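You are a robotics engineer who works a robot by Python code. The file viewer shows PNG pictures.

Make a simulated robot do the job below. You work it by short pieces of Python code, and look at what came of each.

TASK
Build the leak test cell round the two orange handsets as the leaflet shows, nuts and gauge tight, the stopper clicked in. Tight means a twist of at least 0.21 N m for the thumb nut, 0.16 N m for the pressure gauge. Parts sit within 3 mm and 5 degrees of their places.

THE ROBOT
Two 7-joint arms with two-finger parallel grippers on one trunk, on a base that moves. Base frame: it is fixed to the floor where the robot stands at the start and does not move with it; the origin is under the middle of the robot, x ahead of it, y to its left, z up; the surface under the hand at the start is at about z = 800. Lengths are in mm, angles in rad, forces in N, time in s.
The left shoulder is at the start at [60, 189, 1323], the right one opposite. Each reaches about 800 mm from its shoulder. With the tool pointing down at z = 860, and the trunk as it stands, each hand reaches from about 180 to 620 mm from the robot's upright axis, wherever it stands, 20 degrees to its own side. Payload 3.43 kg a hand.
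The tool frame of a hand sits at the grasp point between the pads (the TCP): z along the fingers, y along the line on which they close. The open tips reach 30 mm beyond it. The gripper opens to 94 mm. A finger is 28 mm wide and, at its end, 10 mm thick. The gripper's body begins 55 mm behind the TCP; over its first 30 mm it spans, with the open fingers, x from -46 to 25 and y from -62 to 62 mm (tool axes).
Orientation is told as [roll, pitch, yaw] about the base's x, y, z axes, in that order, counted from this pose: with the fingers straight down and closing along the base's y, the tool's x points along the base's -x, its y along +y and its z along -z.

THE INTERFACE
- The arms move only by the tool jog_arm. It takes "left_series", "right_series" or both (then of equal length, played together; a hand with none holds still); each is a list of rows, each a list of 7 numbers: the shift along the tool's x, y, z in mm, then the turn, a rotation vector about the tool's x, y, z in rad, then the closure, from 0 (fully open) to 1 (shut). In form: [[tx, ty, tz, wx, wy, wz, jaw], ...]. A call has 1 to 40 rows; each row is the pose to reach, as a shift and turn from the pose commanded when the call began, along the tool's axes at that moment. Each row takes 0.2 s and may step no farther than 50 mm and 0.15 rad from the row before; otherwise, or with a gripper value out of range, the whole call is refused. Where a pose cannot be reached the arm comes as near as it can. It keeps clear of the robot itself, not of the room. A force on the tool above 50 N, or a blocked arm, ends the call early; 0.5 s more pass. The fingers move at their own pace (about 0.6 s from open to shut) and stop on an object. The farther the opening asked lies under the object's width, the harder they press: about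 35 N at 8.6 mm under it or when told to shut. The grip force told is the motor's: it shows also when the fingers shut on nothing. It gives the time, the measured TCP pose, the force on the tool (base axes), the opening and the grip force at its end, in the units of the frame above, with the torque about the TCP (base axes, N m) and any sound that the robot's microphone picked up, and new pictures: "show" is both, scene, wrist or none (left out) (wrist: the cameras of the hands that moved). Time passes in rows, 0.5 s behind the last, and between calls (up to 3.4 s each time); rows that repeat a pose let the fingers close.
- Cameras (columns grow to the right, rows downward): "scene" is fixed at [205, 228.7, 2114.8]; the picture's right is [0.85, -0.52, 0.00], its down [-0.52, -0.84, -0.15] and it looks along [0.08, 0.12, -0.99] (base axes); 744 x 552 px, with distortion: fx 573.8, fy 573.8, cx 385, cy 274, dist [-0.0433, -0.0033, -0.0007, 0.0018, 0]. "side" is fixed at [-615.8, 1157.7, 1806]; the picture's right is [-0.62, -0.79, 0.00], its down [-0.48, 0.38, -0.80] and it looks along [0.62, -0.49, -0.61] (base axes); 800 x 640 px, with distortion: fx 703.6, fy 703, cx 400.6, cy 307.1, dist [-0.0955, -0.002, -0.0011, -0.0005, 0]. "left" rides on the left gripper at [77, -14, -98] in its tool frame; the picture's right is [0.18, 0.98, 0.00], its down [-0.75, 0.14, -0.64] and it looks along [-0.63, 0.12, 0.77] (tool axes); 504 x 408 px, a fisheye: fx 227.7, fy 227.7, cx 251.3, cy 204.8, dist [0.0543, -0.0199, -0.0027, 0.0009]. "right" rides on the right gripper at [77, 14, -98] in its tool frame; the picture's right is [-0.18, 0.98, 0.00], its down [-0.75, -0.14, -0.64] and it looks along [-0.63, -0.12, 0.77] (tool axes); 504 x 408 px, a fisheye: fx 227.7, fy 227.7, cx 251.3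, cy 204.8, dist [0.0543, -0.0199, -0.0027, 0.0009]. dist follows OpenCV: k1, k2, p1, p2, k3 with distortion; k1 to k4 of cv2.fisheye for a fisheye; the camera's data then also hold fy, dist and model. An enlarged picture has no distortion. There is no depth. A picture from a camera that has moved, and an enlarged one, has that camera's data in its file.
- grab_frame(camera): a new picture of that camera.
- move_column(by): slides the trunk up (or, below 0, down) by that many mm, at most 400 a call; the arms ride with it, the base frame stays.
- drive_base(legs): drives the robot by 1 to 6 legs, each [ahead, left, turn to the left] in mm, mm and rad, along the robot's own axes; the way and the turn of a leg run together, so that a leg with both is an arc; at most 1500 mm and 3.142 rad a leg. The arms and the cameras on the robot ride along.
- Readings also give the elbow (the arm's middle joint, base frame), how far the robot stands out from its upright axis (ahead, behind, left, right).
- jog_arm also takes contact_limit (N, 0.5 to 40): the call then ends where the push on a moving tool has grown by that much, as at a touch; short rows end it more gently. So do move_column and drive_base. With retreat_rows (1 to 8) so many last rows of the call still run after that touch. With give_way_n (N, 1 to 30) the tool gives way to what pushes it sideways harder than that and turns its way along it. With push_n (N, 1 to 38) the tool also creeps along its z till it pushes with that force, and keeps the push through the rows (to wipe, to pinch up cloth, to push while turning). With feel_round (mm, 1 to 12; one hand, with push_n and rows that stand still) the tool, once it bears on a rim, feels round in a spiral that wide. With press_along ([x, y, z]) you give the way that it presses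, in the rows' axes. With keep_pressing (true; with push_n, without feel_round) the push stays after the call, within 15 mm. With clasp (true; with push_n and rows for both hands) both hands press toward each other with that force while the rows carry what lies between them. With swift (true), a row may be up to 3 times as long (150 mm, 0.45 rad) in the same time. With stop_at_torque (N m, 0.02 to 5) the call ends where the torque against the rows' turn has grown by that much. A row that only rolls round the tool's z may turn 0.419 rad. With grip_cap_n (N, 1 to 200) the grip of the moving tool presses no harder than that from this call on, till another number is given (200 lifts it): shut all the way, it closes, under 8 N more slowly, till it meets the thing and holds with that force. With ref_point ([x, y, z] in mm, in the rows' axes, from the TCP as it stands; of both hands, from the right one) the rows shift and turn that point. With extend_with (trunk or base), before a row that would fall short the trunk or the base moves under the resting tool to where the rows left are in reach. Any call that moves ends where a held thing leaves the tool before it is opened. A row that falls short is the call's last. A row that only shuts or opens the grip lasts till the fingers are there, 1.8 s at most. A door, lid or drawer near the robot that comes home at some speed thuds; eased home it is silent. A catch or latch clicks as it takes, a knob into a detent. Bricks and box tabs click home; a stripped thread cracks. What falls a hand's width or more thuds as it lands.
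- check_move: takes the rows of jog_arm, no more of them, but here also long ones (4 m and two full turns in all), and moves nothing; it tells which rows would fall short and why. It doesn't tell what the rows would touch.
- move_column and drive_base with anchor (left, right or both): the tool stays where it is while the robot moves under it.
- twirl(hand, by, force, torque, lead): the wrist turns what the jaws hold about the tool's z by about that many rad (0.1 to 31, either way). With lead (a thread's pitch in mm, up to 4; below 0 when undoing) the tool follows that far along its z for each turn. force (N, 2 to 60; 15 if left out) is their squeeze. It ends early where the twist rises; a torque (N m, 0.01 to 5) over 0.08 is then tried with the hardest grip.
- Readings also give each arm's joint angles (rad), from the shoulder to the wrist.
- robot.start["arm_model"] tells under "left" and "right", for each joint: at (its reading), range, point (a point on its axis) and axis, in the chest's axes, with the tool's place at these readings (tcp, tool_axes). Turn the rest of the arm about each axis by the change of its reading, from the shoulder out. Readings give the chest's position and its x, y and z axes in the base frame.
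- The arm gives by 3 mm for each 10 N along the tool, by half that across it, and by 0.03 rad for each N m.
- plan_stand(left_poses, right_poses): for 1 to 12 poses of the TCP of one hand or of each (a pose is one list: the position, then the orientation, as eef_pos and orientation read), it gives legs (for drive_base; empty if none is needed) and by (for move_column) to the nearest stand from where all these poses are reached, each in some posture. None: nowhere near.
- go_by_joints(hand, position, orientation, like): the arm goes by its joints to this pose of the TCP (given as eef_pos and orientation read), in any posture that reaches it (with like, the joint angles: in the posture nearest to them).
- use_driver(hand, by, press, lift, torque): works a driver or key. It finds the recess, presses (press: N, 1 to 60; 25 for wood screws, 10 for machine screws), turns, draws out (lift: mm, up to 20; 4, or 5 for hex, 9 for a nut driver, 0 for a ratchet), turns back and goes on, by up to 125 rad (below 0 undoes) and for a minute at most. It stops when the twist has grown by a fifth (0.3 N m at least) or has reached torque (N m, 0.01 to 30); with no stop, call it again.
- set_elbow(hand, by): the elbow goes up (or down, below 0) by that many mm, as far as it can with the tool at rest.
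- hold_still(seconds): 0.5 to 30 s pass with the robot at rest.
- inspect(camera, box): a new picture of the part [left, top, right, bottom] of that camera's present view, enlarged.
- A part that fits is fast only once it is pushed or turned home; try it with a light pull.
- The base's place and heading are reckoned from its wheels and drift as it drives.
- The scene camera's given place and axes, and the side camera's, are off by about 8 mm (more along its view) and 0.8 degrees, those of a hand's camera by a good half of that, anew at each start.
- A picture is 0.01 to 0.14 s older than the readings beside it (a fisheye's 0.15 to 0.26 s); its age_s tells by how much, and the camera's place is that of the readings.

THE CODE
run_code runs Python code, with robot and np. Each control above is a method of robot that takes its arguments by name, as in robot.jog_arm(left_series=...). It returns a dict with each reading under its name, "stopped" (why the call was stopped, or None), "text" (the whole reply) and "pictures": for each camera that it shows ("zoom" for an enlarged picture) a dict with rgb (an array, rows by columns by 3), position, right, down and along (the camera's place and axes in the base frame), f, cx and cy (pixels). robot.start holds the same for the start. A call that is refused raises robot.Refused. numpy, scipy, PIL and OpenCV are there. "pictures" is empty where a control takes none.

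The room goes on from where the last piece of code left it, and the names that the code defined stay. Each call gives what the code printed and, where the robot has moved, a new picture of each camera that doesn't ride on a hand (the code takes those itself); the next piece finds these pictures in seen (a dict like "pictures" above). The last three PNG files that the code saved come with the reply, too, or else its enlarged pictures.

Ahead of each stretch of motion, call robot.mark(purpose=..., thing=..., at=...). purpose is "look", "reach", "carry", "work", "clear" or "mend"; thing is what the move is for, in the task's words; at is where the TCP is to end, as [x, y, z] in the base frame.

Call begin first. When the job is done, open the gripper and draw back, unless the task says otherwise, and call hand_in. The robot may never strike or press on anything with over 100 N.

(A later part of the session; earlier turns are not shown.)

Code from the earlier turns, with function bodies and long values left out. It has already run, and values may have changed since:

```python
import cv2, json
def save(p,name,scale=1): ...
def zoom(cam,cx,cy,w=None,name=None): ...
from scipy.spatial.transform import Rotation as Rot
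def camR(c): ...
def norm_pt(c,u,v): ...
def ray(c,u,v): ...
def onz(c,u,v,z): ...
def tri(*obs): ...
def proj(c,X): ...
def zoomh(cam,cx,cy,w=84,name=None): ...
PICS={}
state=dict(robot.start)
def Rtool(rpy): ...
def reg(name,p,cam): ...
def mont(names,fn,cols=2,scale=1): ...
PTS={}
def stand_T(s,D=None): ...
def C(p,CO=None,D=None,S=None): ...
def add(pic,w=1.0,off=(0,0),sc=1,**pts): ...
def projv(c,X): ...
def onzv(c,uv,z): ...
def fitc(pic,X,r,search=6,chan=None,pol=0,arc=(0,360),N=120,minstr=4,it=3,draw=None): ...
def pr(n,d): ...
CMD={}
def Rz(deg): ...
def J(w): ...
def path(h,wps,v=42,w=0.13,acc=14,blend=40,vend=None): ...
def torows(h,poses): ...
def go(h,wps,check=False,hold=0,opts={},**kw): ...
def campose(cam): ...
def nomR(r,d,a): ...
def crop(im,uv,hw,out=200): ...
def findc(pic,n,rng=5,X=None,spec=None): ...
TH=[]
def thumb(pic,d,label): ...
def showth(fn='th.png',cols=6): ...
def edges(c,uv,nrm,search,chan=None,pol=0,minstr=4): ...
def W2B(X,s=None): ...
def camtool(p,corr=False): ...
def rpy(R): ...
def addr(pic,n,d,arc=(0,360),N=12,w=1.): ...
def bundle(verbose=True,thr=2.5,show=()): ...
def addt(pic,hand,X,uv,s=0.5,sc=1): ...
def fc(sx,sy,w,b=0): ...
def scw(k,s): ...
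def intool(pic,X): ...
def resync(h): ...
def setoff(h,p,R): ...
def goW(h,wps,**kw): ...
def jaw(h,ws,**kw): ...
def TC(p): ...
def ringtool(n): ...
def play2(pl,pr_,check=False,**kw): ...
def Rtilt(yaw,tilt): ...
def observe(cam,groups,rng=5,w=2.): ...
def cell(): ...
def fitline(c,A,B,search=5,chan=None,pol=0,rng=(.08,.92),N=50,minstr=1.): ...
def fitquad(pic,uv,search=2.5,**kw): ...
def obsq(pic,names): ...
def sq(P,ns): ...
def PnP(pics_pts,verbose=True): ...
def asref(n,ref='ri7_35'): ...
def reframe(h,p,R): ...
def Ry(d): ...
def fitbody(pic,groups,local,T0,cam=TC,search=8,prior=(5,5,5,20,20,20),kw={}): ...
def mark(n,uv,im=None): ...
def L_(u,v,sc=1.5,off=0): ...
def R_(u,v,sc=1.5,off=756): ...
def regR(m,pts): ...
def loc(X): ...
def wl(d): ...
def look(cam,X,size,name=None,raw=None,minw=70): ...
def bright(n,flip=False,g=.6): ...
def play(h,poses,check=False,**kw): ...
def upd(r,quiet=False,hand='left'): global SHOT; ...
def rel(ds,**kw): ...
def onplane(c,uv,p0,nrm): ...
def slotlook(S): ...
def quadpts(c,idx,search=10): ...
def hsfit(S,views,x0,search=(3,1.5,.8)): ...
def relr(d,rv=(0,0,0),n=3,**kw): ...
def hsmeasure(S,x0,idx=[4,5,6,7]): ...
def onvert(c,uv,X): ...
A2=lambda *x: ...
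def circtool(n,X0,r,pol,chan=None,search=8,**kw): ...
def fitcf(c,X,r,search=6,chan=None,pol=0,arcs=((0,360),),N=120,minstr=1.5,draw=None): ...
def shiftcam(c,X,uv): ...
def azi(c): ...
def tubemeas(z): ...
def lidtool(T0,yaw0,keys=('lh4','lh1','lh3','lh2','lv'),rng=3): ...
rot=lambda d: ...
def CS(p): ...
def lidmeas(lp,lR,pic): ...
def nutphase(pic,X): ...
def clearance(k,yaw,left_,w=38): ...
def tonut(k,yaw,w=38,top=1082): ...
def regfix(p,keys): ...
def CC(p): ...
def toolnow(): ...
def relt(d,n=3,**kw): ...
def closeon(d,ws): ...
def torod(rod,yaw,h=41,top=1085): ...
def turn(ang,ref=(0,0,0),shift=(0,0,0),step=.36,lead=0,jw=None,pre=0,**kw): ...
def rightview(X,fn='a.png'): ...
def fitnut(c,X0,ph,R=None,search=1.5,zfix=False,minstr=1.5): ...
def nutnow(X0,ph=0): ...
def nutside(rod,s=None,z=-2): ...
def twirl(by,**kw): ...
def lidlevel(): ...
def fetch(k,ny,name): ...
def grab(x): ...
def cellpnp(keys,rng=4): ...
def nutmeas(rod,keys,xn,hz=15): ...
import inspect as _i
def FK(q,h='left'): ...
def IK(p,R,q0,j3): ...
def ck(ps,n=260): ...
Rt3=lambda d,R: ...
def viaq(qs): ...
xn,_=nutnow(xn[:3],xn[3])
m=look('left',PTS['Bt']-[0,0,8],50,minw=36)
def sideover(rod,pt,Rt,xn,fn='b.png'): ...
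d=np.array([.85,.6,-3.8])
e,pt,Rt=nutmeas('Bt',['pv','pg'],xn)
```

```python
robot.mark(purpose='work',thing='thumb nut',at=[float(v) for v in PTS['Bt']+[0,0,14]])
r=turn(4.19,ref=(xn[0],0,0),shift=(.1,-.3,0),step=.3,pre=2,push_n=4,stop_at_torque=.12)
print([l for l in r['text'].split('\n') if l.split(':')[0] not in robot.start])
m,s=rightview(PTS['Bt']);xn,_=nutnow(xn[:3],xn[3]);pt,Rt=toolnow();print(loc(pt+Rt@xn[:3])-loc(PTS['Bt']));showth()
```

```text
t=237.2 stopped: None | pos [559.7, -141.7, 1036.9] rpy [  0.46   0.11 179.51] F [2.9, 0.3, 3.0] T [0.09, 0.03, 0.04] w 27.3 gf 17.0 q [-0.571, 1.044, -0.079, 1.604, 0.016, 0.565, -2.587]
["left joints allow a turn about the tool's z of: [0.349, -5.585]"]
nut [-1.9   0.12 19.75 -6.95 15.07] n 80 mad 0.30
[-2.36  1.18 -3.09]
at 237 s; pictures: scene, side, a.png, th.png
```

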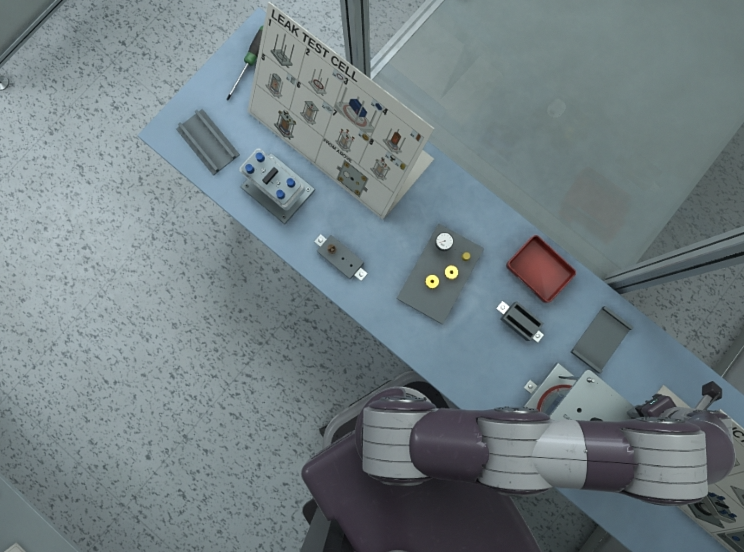

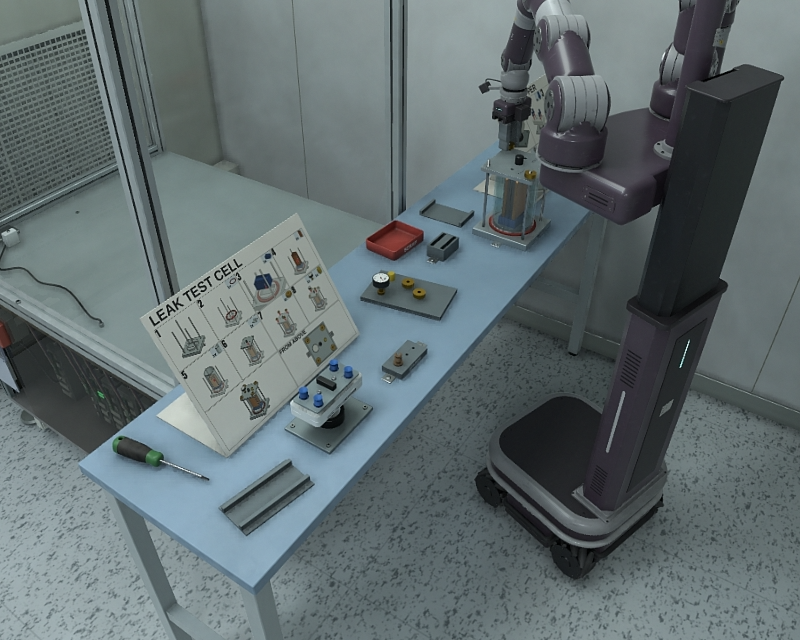

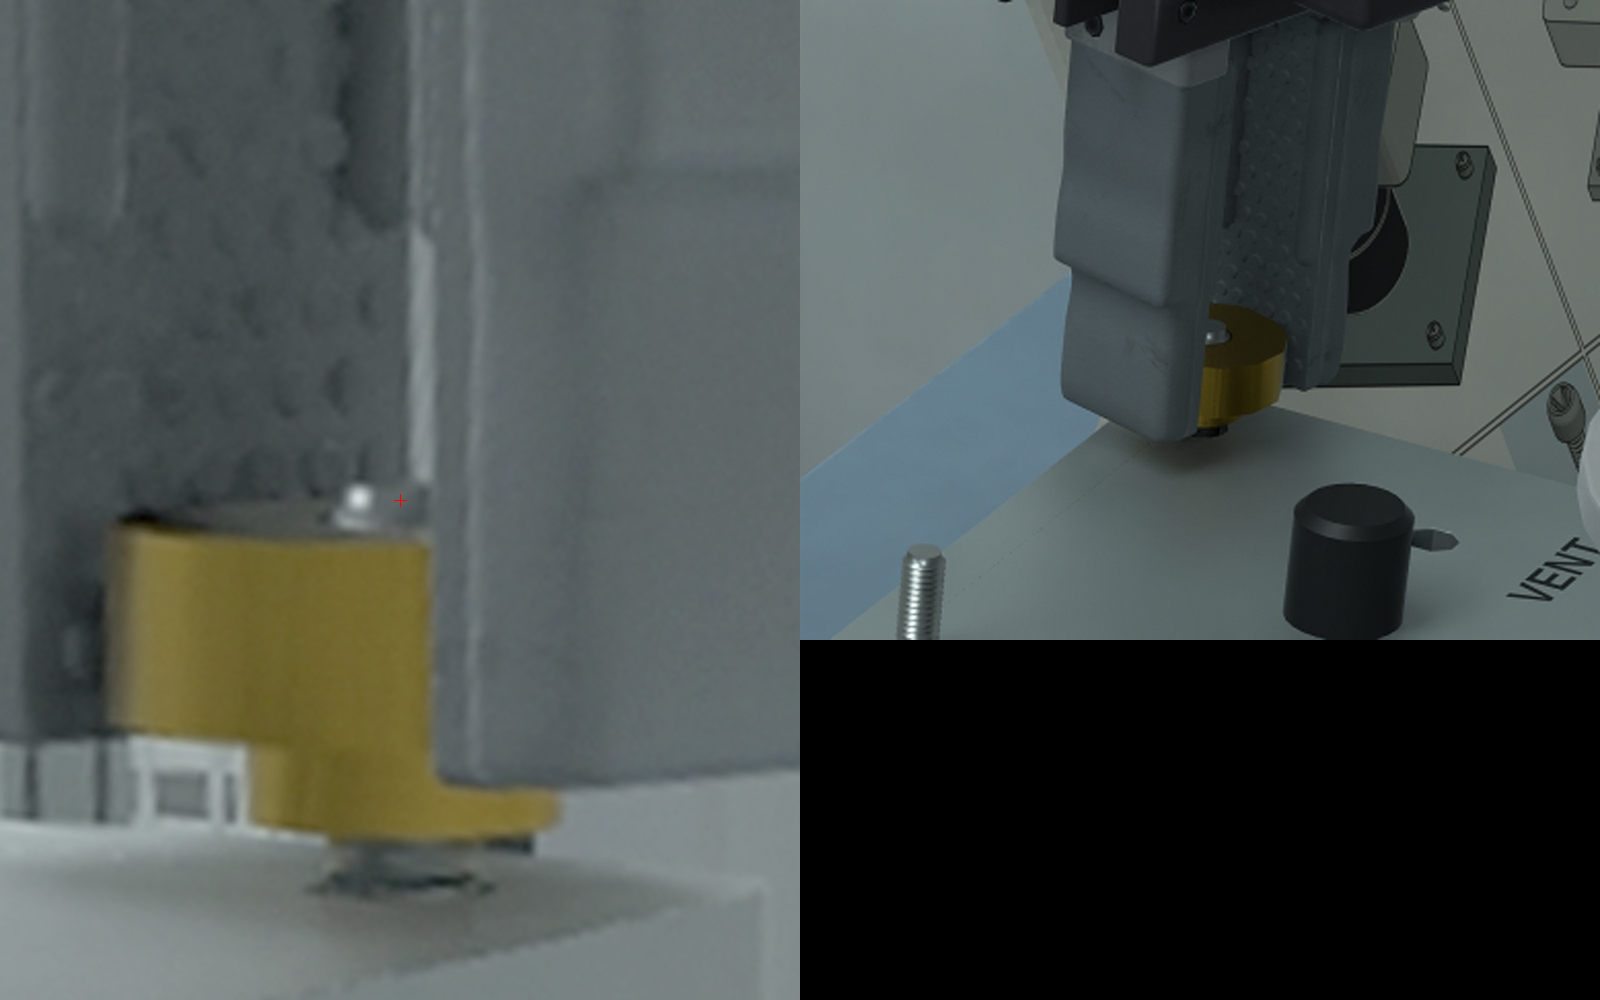

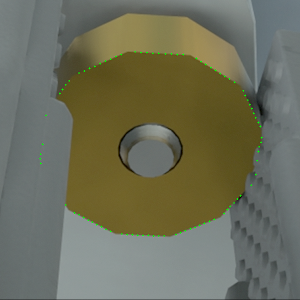

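```python
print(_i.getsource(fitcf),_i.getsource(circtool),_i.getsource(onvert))
def nuth(X0,ph):
    x,q=nutnow(X0,ph);c=TC(q);best=None
    for h in (1.5,2.5,3.5,4.5,5.5,6.3):
        try: d=fitcf(c,x[:3]-[0,0,h],3.0,5,None,0,minstr=1)
        except Exception as e: continue
        sc=d['n']-100*abs(d['r']-3)-30*d['mad']
        if np.isfinite(sc) and (best is None or sc>best[0]): best=(sc,d)
    d=best[1];h=onvert(c,d['uv'],x[:3]);print('rod top in nut',h,'r %.2f n %d mad %.2f'%(d['r'],d['n'],d['mad']));return x,h[2],q
x,h,q=nuth([-1.4,0,18.7],-6.5);nutside('Bt',z=-2);nutside('Ct',z=-5.3);showth()
```

```text
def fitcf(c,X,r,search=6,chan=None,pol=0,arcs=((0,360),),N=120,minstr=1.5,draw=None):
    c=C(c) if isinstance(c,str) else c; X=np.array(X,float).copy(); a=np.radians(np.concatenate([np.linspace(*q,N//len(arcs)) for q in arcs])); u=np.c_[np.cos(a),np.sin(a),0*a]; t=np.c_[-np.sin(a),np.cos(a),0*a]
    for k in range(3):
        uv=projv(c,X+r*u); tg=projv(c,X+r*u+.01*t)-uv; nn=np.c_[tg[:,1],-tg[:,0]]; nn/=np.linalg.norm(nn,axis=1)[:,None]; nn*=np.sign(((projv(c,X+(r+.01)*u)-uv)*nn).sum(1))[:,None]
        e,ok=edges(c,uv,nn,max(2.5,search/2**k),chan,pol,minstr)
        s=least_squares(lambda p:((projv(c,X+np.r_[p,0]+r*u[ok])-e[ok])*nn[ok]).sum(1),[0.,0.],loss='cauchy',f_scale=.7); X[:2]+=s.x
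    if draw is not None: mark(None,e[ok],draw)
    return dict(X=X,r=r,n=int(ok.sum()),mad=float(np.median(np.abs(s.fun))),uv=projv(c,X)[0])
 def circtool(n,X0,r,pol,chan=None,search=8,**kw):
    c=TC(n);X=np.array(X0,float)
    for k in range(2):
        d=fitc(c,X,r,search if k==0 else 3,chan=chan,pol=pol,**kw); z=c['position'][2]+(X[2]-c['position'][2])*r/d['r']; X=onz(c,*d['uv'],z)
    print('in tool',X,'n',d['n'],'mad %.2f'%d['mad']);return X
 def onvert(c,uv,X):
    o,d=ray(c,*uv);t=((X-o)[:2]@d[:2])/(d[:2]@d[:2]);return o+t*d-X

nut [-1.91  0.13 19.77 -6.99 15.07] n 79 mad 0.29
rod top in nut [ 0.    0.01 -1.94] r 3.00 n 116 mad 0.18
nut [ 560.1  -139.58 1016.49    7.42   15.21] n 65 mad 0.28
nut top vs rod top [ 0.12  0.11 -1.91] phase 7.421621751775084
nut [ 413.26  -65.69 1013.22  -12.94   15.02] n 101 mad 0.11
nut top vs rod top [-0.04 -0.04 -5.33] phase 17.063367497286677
at 237 s; pictures: th.png
```

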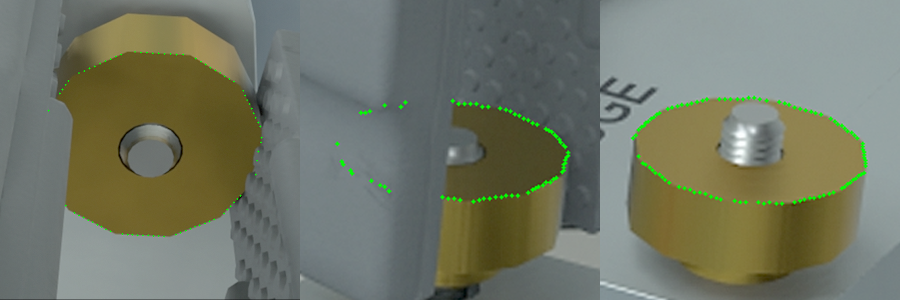

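```python
def backstroke(ang,xo,w=40,dz=0):
    """open, and turn back by ang while the TCP moves onto the nut's axis (xo: axis in tool)"""
    c0,Rc,j0=CMD['left'];n_=int(np.ceil(abs(ang)/.4))+1;wv=np.ones(n_);wv[0]=wv[-1]=.5;A=np.r_[0,0,np.cumsum(wv)/wv.sum()]
    sh=np.array([xo[0],xo[1],dz]);rows=[[float(v) for v in np.r_[sh*min(1,3*a_),0,0,-ang*a_,J(w)]] for a_ in A]
    r=robot.jog_arm(left_series=rows[1:]);upd(r);CMD['left']=[c0+Rc@sh,Rc@Rot.from_rotvec([0,0,-ang]).as_matrix(),J(w)];return r
r=backstroke(np.radians(210),(-1.4,0),dz=-.5)
x,h,q=nuth([0,0,19],-6.5);showth()
```

```text
t=240.5 stopped: None | pos [557.9, -142.1, 1035.8] rpy [-0.4   0.4  29.79] F [-0.8, -0.8, -0.3] T [-0.01, 0.03, 0.0] w 40.5 gf 0.1 q [-0.572, 0.995, 0.016, 1.559, 0.019, 0.567, 1.084]
nut [-1.41 -0.66 18.84 -6.61 15.07] n 104 mad 0.36
rod top in nut [-0.01 -0.03 -1.88] r 3.00 n 119 mad 0.14
at 240 s; pictures: scene, side, th.png
```

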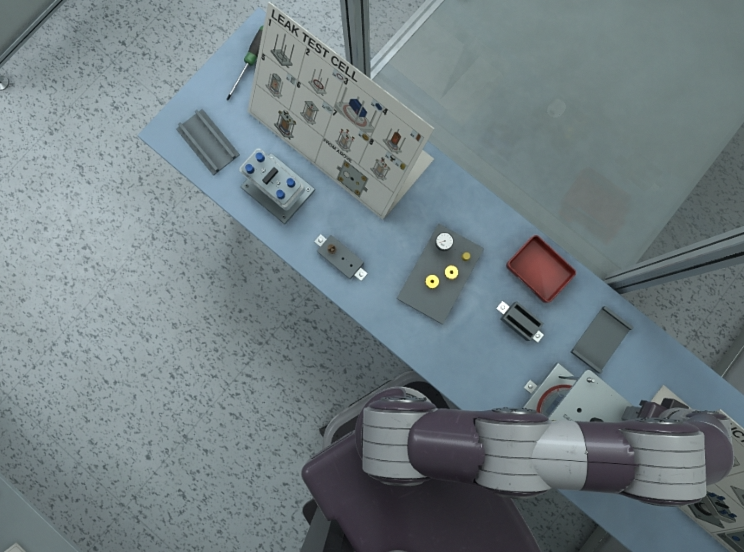

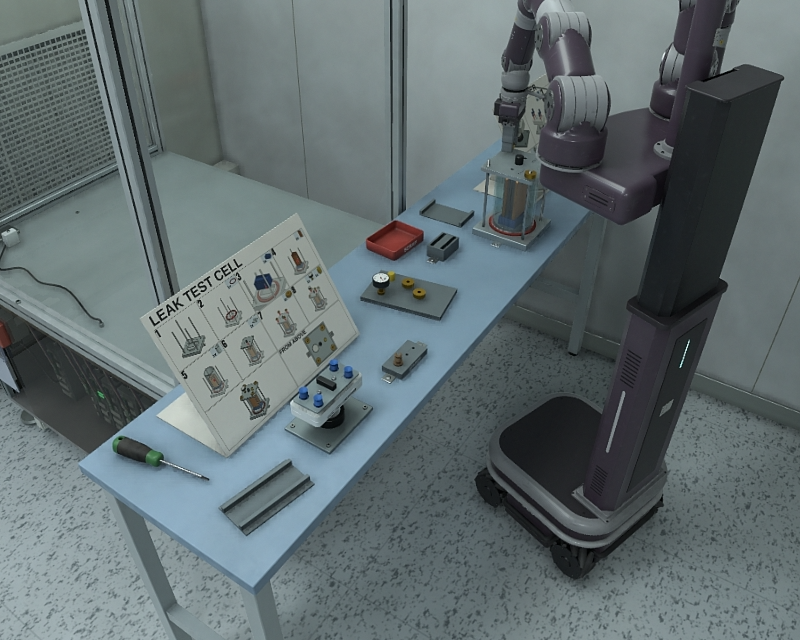

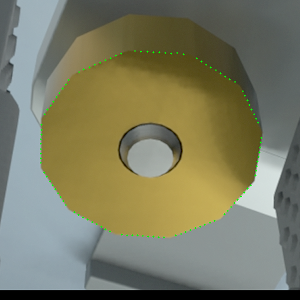

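```python
r=closeon((-.8,-.4,0),[33,23])
x,h,q=nuth([0,0,18.7],-6.5)
assert np.hypot(x[0],x[1])<1.3
r=twirl(16.9,force=15,lead=1.25)
x,h,q=nuth([0,0,18.7],-6.5);s=lidlevel();showth()
```

```text
t=241.9 stopped: None | pos [558.9, -142.1, 1035.7] rpy [-0.4   0.11 29.85] F [-0.5, 2.5, 0.9] T [0.11, 0.03, 0.03] w 28.8 gf 20.3 q [-0.574, 0.995, 0.016, 1.559, 0.012, 0.565, 1.091]
nut [-0.45 -0.07 18.88 -6.44 15.07] n 90 mad 0.27
rod top in nut [ 0.    0.   -1.88] r 3.00 n 116 mad 0.19
t=281.0 stopped: None | pos [559.2, -142.6, 1031.9] rpy [ -1.09   0.34 -38.85] F [-0.6, 0.0, 0.8] T [0.0, -0.01, 0.0] w 45.5 gf 0.1 q [-0.567, 0.829, 0.396, 1.293, 0.033, 0.628, -0.129]
    {'left_mean force': [1.47, 0.19, -0.06], 'fingers rolled': 16.895, 'strokes': 7}
['left_mean force: [1.47, 0.19, -0.06]', 'right_mean force: [-0.21, -0.23, -0.02]', 'fingers rolled: 16.895', 'strokes: 7']
nut [ -0.32   0.18  18.34 -23.16  15.07] n 76 mad 0.71
rod top in nut [-0.02 -0.09 -5.23] r 3.00 n 120 mad 0.20
lid rise at {'pg': (-0.03, 120), 'pv': (-0.04, 99)}
at 281 s; pictures: scene, side, th.png
```

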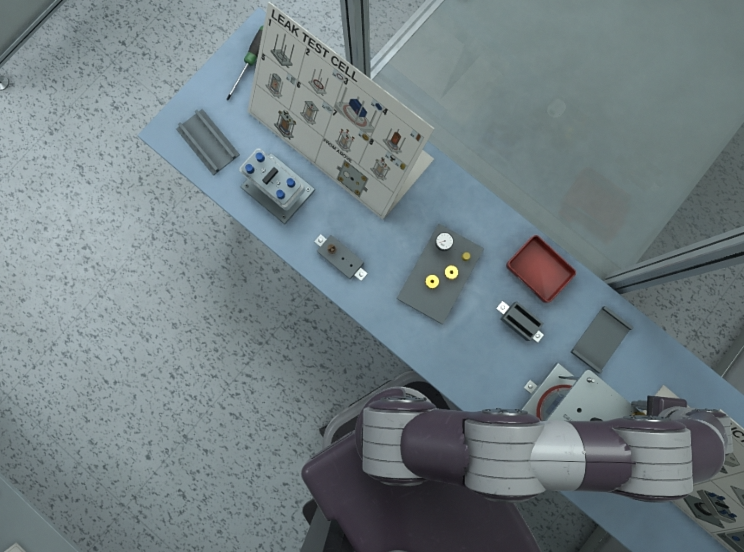

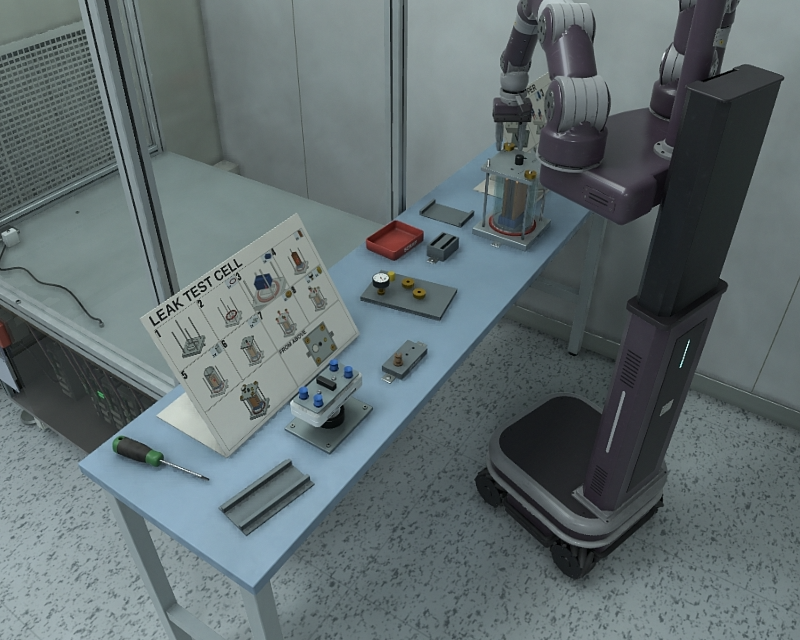

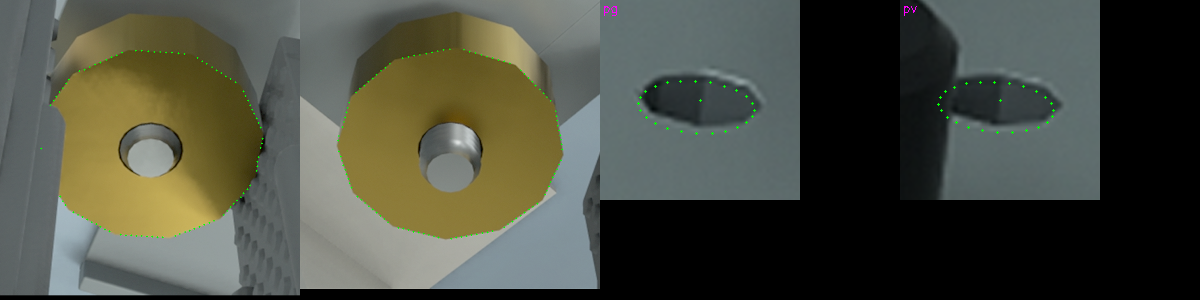

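```python
def totray(X,yaw,w,top=1078,h=38,via=(505,130,1030)):
    c0=CMD['left'][0].copy();y0=rpy(CMD['left'][1])[2];q=state['left_joint angles']
    j7e=np.radians(yaw)-np.arctan2(X[1]-113,X[0]-171);dy=np.degrees(j7e-q[6]-q[4])+np.degrees(np.arctan2(X[1]-113,X[0]-171)-q[0]);dy=dy+((yaw-y0-dy+180)%360-180)
    xm=max(505,c0[0]-25)
    return pathy([(c0+[0,0,top-c0[2]],y0,J(w)),([xm,15,top],y0+.35*dy),(via,y0+.6*dy),(X+[0,0,h+55],y0+dy),(X+[0,0,h],y0+dy)],blend=[20,60,80,35])
def pathy(wps,v=42,w=0.13,acc=14,blend=40):
    """like path, but with an unwrapped yaw (deg) and tool straight down"""
    c0,Rc,j0=CMD['left'];y0=rpy(Rc)[2];tilt=Rot.from_matrix(Rc@Rz(y0).T).as_rotvec();k=v/w
    Q=[np.r_[c0,np.radians(y0)*k,j0*30]]
    for wp in wps:
        wp=list(wp)+[None]*(3-len(wp));Q.append(np.r_[np.array(wp[0],float),np.radians(wp[1])*k if wp[1] is not None else Q[-1][3],wp[2]*30 if wp[2] is not None else Q[-1][4]])
    Q=np.array(Q)
    def dist(d): d=np.atleast_2d(d); return np.max(np.c_[np.linalg.norm(d[:,:3],axis=1),np.abs(d[:,3:])],1)
    bl=blend if isinstance(blend,(list,tuple)) else [blend]*len(Q);pts=[Q[0]]
    for i in range(1,len(Q)-1):
        la,lb=dist(Q[i]-Q[i-1])[0],dist(Q[i+1]-Q[i])[0]; b=bl[i-1]
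        A=Q[i]+(Q[i-1]-Q[i])*min(.5 if i>1 else .95,b/max(la,1e-6));B=Q[i]+(Q[i+1]-Q[i])*min(.5 if i<len(Q)-2 else .95,b/max(lb,1e-6))
        for t in np.linspace(0,1,15): pts.append((1-t)**2*A+2*t*(1-t)*Q[i]+t*t*B)
    pts.append(Q[-1]); pts=np.array(pts); s=np.r_[0,np.cumsum(dist(np.diff(pts,axis=0)))]; L=s[-1];n=1
    while True:
        i=np.arange(n); st=np.minimum(np.minimum((i+.7)*acc,(n-i-.5)*acc*.8),v)
        if st.sum()>=L: break
        n+=1
    ss=np.cumsum(st*L/st.sum()); q=np.stack([np.interp(ss,s,pts[:,j]) for j in range(5)],1)
    return [(x[:3],Rot.from_rotvec(tilt*(1-s_/L)).as_matrix()@Rz(np.degrees(x[3]/k)),float(np.clip(x[4]/30,0,1))) for x,s_ in zip(q,ss)]
def run(ps,**kw):
    ok,t=ck(ps);print(len(ps),'rows',t);assert ok
    r=play('left',ps,**kw);ex=[l for l in r['text'].split('\n') if l.split(':')[0] not in robot.start];print(ex);assert not any('out of reach' in l for l in ex);return r
sc=look('scene',[PTS['n1'],PTS['n2'],PTS['g'],PTS['st']],60)
for k in('n2','n1'): x=fitnut(CC(look('scene',PTS[k],50,minw=40)),PTS[k],0,zfix=True);print(k,x[:3]-PTS[k])
ps=totray(PTS['n2'],13.6,39);print(np.round([np.r_[p[0],rpy(p[1])[2]] for p in ps]));print(ck(ps))
```

```text
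nut [394.5  300.36 826.74 -16.3   15.08] n 110 mad 0.05
n2 [ 0.04 -0.01  0.  ]
nut [442.65 295.17 826.73  -3.01  15.07] n 110 mad 0.04
n1 [ 0.03  0.09 -0.  ]
[[ 561. -142. 1041.  -39.]
 [ 561. -141. 1064.  -39.]
 [ 556. -112. 1078.  -35.]
 [ 550.  -72. 1078.  -31.]
 [ 544.  -32. 1078.  -26.]
 [ 536.    8. 1073.  -21.]
 [ 527.   46. 1064.  -17.]
 [ 517.   83. 1049.  -13.]
 [ 505.  118. 1033.   -9.]
 [ 489.  151. 1015.   -5.]
 [ 471.  182.  996.   -1.]
 [ 452.  212.  977.    3.]
 [ 432.  242.  957.    6.]
 [ 413.  272.  938.   10.]
 [ 398.  295.  913.   13.]
 [ 394.  300.  886.   14.]
 [ 394.  300.  870.   14.]
 [ 394.  300.  865.   14.]]
(True, 'every row is in reach')
at 281 s; pictures: scene, side, 599_zoom.png, 600_zoom.png, 601_zoom.png
```

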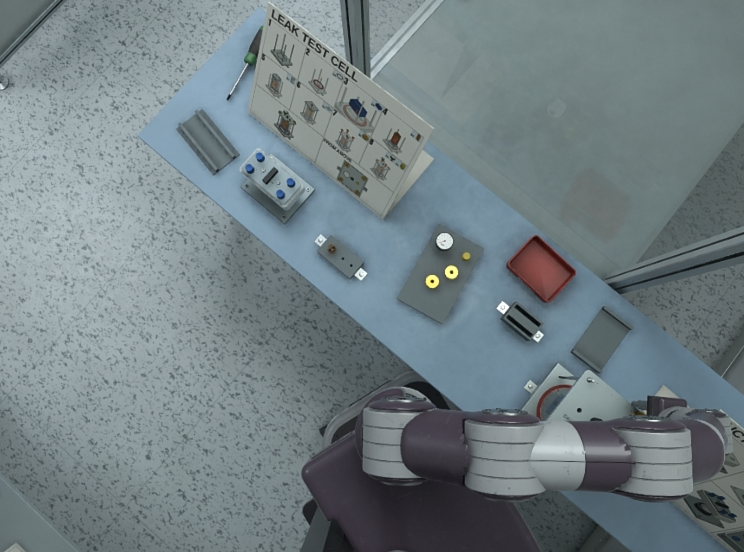

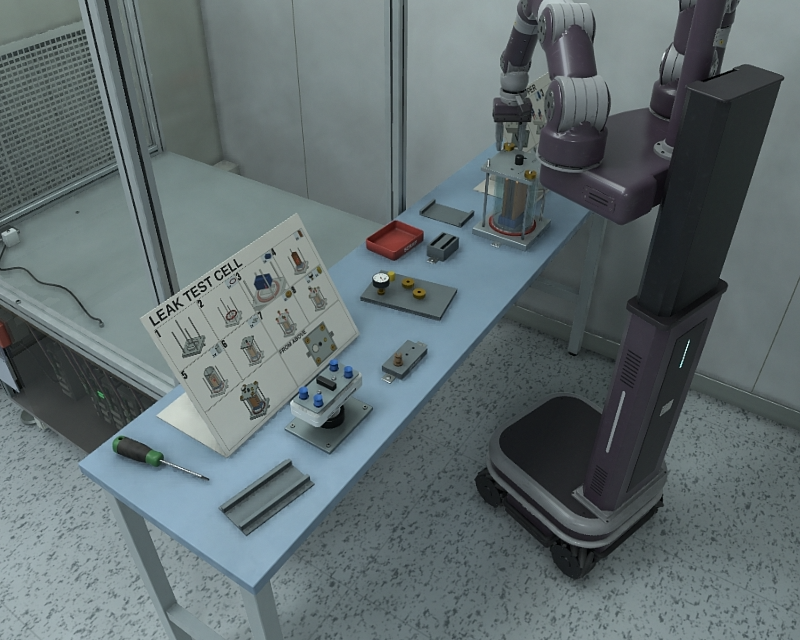

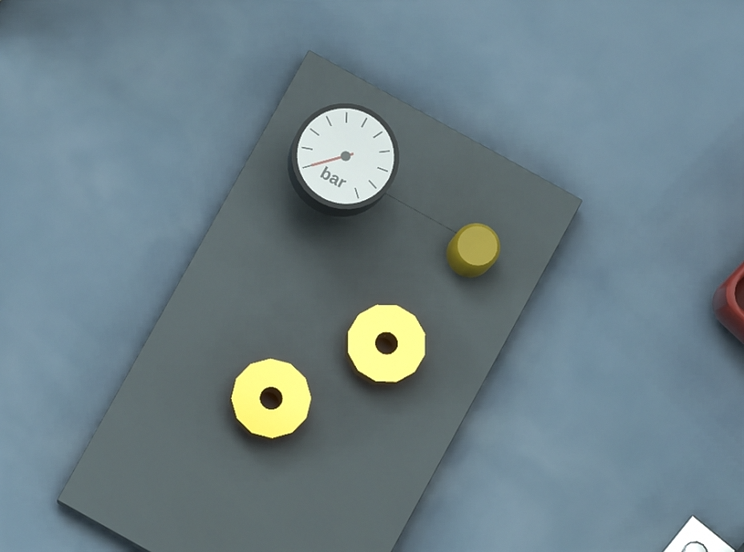

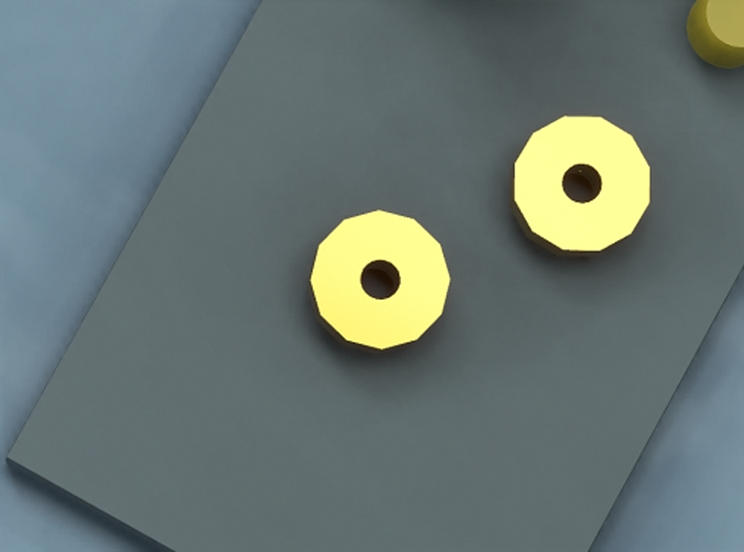

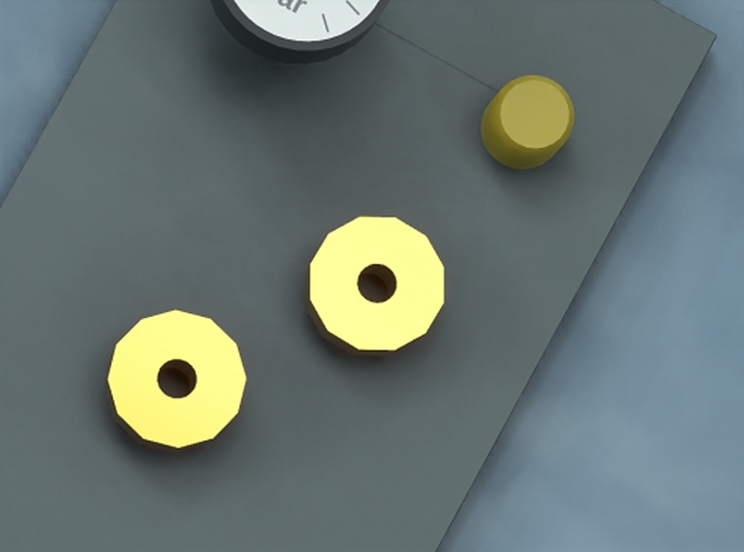

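```python
TH.clear()
robot.mark(purpose='reach',thing='thumb nut',at=[float(v) for v in PTS['n2']+[0,0,19]])
r=run(ps);pt,Rt=toolnow();x,q=nutnow(Rt.T@(PTS['n2']-pt));print('rpy',rpy(Rt))
assert np.hypot(x[0],x[1])<5 and 32<x[2]<45
xn=grab(x);showth()
```

```text
18 rows every row is in reach
t=286.0 stopped: None | pos [390.6, 297.5, 860.8] rpy [-0.34  0.8  13.52] F [0.1, -0.4, -0.5] T [0.0, 0.04, -0.01] w 40.3 gf 0.0 q [0.707, 0.813, 1.03, 1.319, 0.061, -0.005, -0.524]
["left joints allow a turn about the tool's z of: [5.411, -6.283]"]
nut [-7.75 -0.97 34.93  0.39 15.07] n 104 mad 0.59
rpy [-0.4   0.86 13.92]
Traceback (most recent call last):
  File "code111", line 4, in <module>
    assert np.hypot(x[0],x[1])<5 and 32<x[2]<45
           ^^^^^^^^^^^^^^^^^^^^^^^^^^^^^^^^^^^^
AssertionError
at 286 s; pictures: scene, side, 607_zoom.png
```

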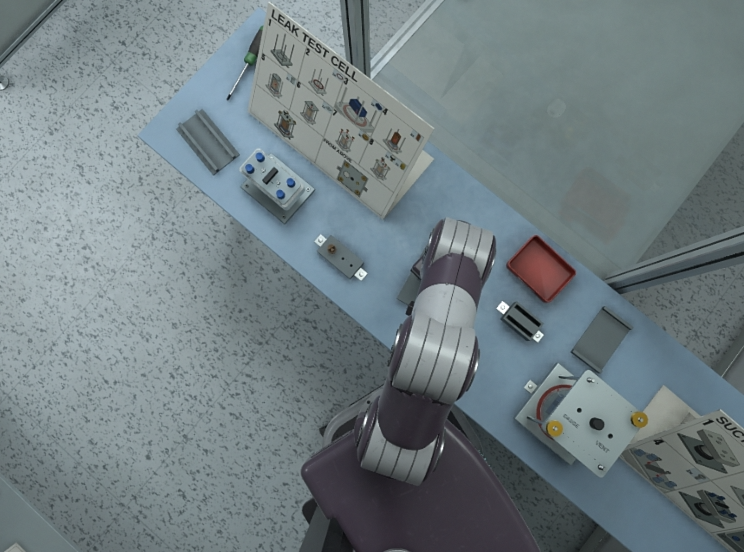

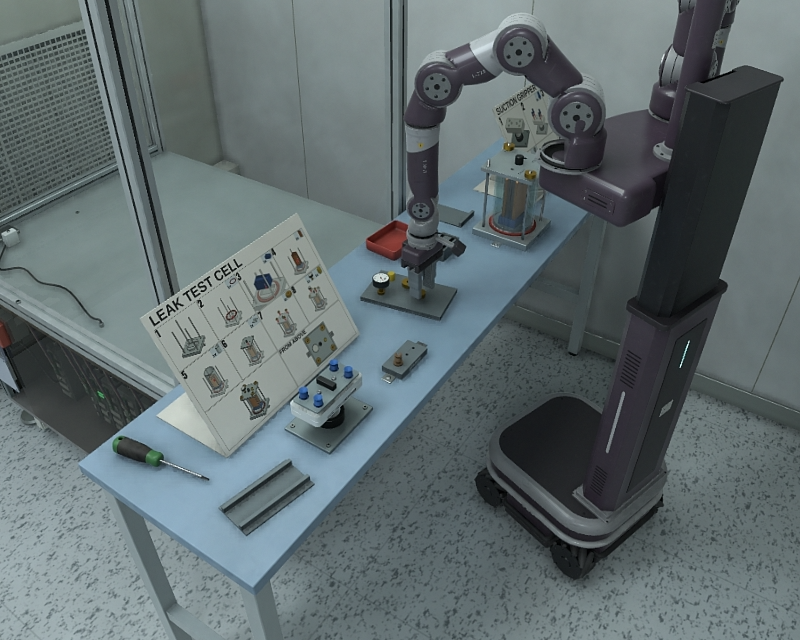

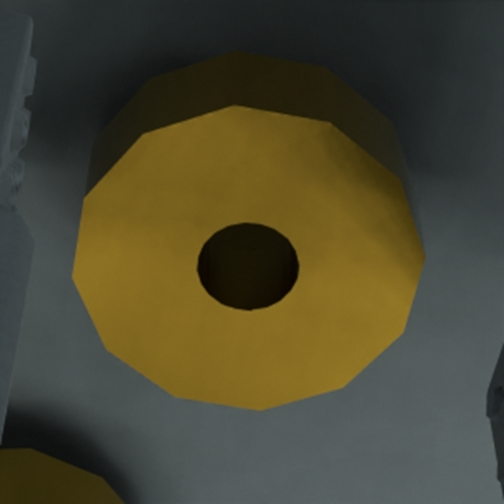

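```python
print('CMD',CMD['left'][0],rpy(CMD['left'][1]),'true',pt,rpy(Rt))
Rtrue=Rt;ptrue=PTS['n2']-Rt@x[:3];print('ptrue',ptrue)
def tocell(X,yaw,h,top=1080,via=(505,130,1035),start=None,up=50):
    c0=CMD['left'][0].copy() if start is None else start;y0=rpy(CMD['left'][1])[2];dy=yaw-y0
    xm=max(505,X[0]-25);W=[] if start is None else [(c0,y0)]
    W+=[(c0+[0,0,up],y0),(via,y0+.45*dy)]
    if X[1]<-60: W+=[([xm,15,top],y0+.7*dy)]
    W+=[([X[0],X[1],top],yaw),(X+[0,0,h],yaw)]
    return pathy(W,blend=([] if start is None else [.1])+[22,80]+([60] if X[1]<-60 else [])+[14],acc=12)
c0,Rc,j0=CMD['left'];g_=c0+Rc@np.array([x[0],x[1],x[2]-19.2])
print(ck([(c0+(g_-c0)*f,Rc,j0) for f in(.25,.58,.86,1)]))
ps=tocell(PTS['Dt'],103,45,start=g_);print(len(ps),ck(ps))
```

```text
CMD [394.46 300.37 864.74] [ 0.   0.  13.6] true [386.84 298.8  861.2 ] [-0.4   0.86 13.92]
ptrue [387.15 299.81 861.78]
(True, 'every row is in reach')
19 (True, 'every row is in reach')
at 286 s; pictures: scene, side
```

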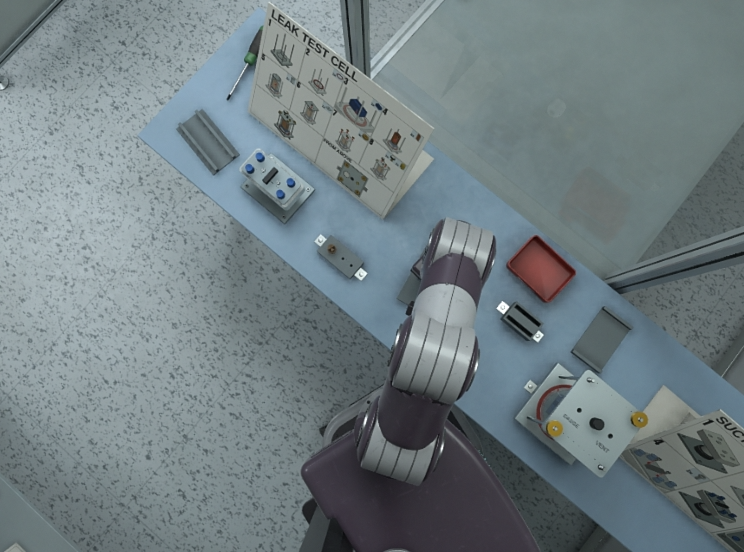

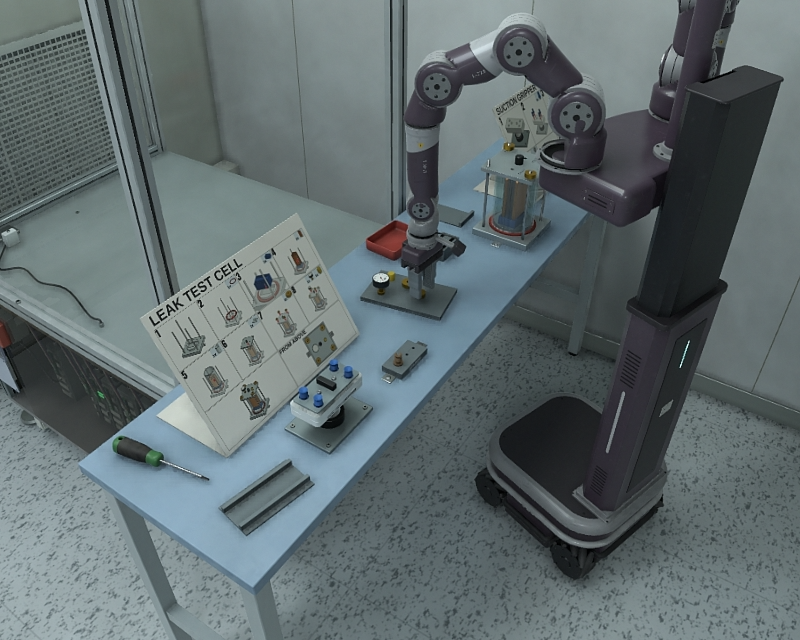

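```python
c0,Rc,j0=CMD['left'];d=np.array([x[0]+.3,x[1],x[2]-19.2])
r=play('left',[(c0+Rc@(d*np.array([a,a,b])),Rc,j0) for a,b in((.4,.15),(.8,.45),(1,.8),(1,1))],contact_limit=4)
x,q=nutnow([0,0,19])
assert not r['stopped'] and abs(x[0])<2.2 and abs(x[1])<2.5 and 16.5<x[2]<22,'off'
r=jaw('left',[32,23,23]);xn,q=nutnow(x[:3]);pt,Rt=toolnow();print(pt,rpy(Rt));showth()
```

```text
t=287.4 stopped: None | pos [395.8, 299.3, 846.5] rpy [-0.34  0.92 13.58] F [0.4, 0.7, -0.2] T [-0.01, -0.01, 0.0] w 40.3 gf 0.1 q [0.698, 0.911, 0.956, 1.302, 0.094, -0.012, -0.548]
nut [-0.79  0.98 19.1   0.03 15.07] n 93 mad 0.62
t=288.5 stopped: None | pos [395.4, 297.9, 846.2] rpy [-0.46  1.03 13.64] F [0.0, 0.4, -0.6] T [0.02, 0.04, 0.01] w 27.2 gf 17.2 q [0.696, 0.915, 0.951, 1.307, 0.098, -0.012, -0.55]
    {'left_mean force': [0.17, 0.08, 0.11]}
nut [-0.85 -0.07 18.65 -8.07 15.07] n 77 mad 0.36
[392.95 300.12 846.77] [-0.39  0.89 13.99]
at 289 s; pictures: scene, side, th.png
```

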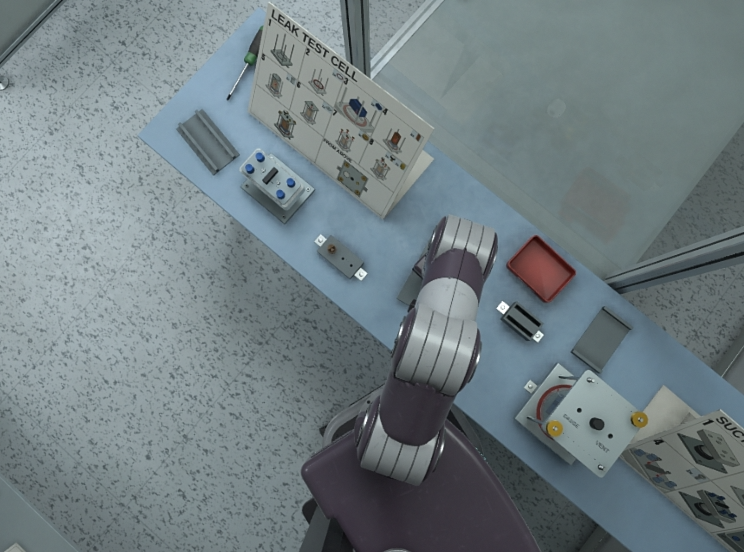

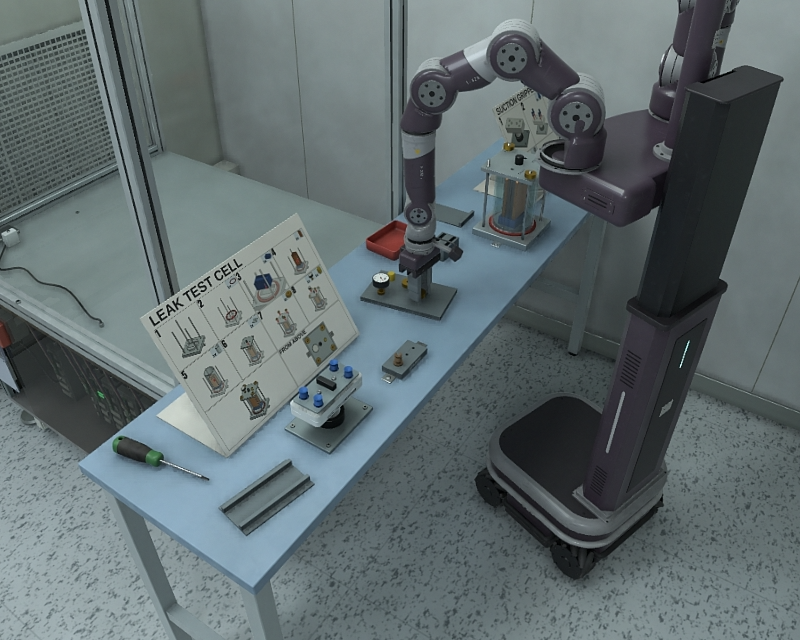

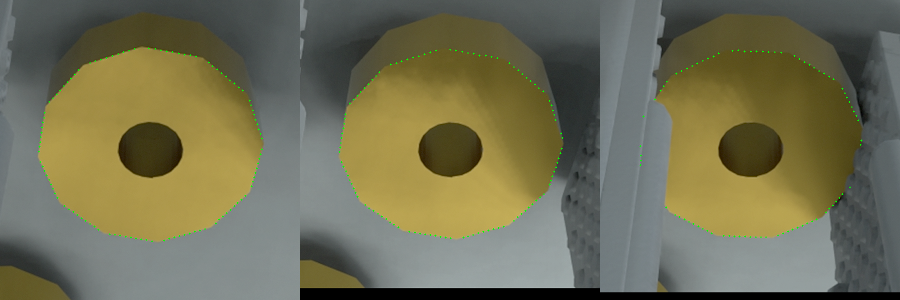

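```python
reframe('left',PTS['n2']-Rt@xn[:3],Rt)
yw=103;T=PTS['Dt']-Rz(yw)@np.r_[xn[:2],0]
ps=tocell(T,yw,xn[2]+15+10);print(np.round([np.r_[p[0],rpy(p[1])[2]] for p in ps]))
robot.mark(purpose='carry',thing='thumb nut',at=[float(v) for v in T+[0,0,xn[2]+15]])
r=run(ps);xn,q=nutnow(xn[:3],xn[3]);e,pt,Rt=nutmeas('Dt',['pv','pg','At'],xn)
```

```text
[[ 394.  300.  854.   14.]
 [ 394.  300.  873.   14.]
 [ 400.  291.  902.   16.]
 [ 418.  263.  926.   23.]
 [ 436.  235.  949.   29.]
 [ 455.  207.  972.   36.]
 [ 473.  179.  995.   43.]
 [ 489.  148. 1017.   49.]
 [ 500.  115. 1038.   57.]
 [ 505.   79. 1055.   64.]
 [ 504.   41. 1068.   71.]
 [ 499.    1. 1077.   78.]
 [ 490.  -39. 1080.   84.]
 [ 478.  -78. 1080.   89.]
 [ 467. -117. 1080.   95.]
 [ 458. -148. 1080.   99.]
 [ 452. -171. 1078.  102.]
 [ 450. -177. 1067.  103.]
 [ 450. -177. 1062.  103.]]
19 rows every row is in reach
t=293.6 stopped: None | pos [450.6, -177.7, 1063.9] rpy [ -0.17   0.11 102.79] F [-0.5, 0.6, -0.5] T [0.0, 0.0, -0.03] w 27.2 gf 17.2 q [-0.803, 0.857, -0.073, 1.925, -0.002, 0.428, 2.604]
["left joints allow a turn about the tool's z of: [5.585, -0.349]"]
nut [-0.83 -0.01 18.63 -7.74 15.07] n 77 mad 0.35
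pv n 102 D 9.67 mad 0.06 
pg n 29 D 10.06 mad 0.07 SKIP
At n 0 D 6.00 mad nan SKIP
pnp [ 1.42 -1.83 -0.86 -1.07 -0.55 -1.15] res [-0.02 -0.14]
tool [ 1.64 -2.5  44.78] [ -0.16   0.07 103.21] tip [ 1.82 -1.73 11.15] target in tool [-2.4   1.98 44.77]
expected px offset in right view 49.5379997751333 -222.9661953750474 right= [ 0.61 -0.79]
at 294 s; pictures: scene, side, a.png, th.png
```

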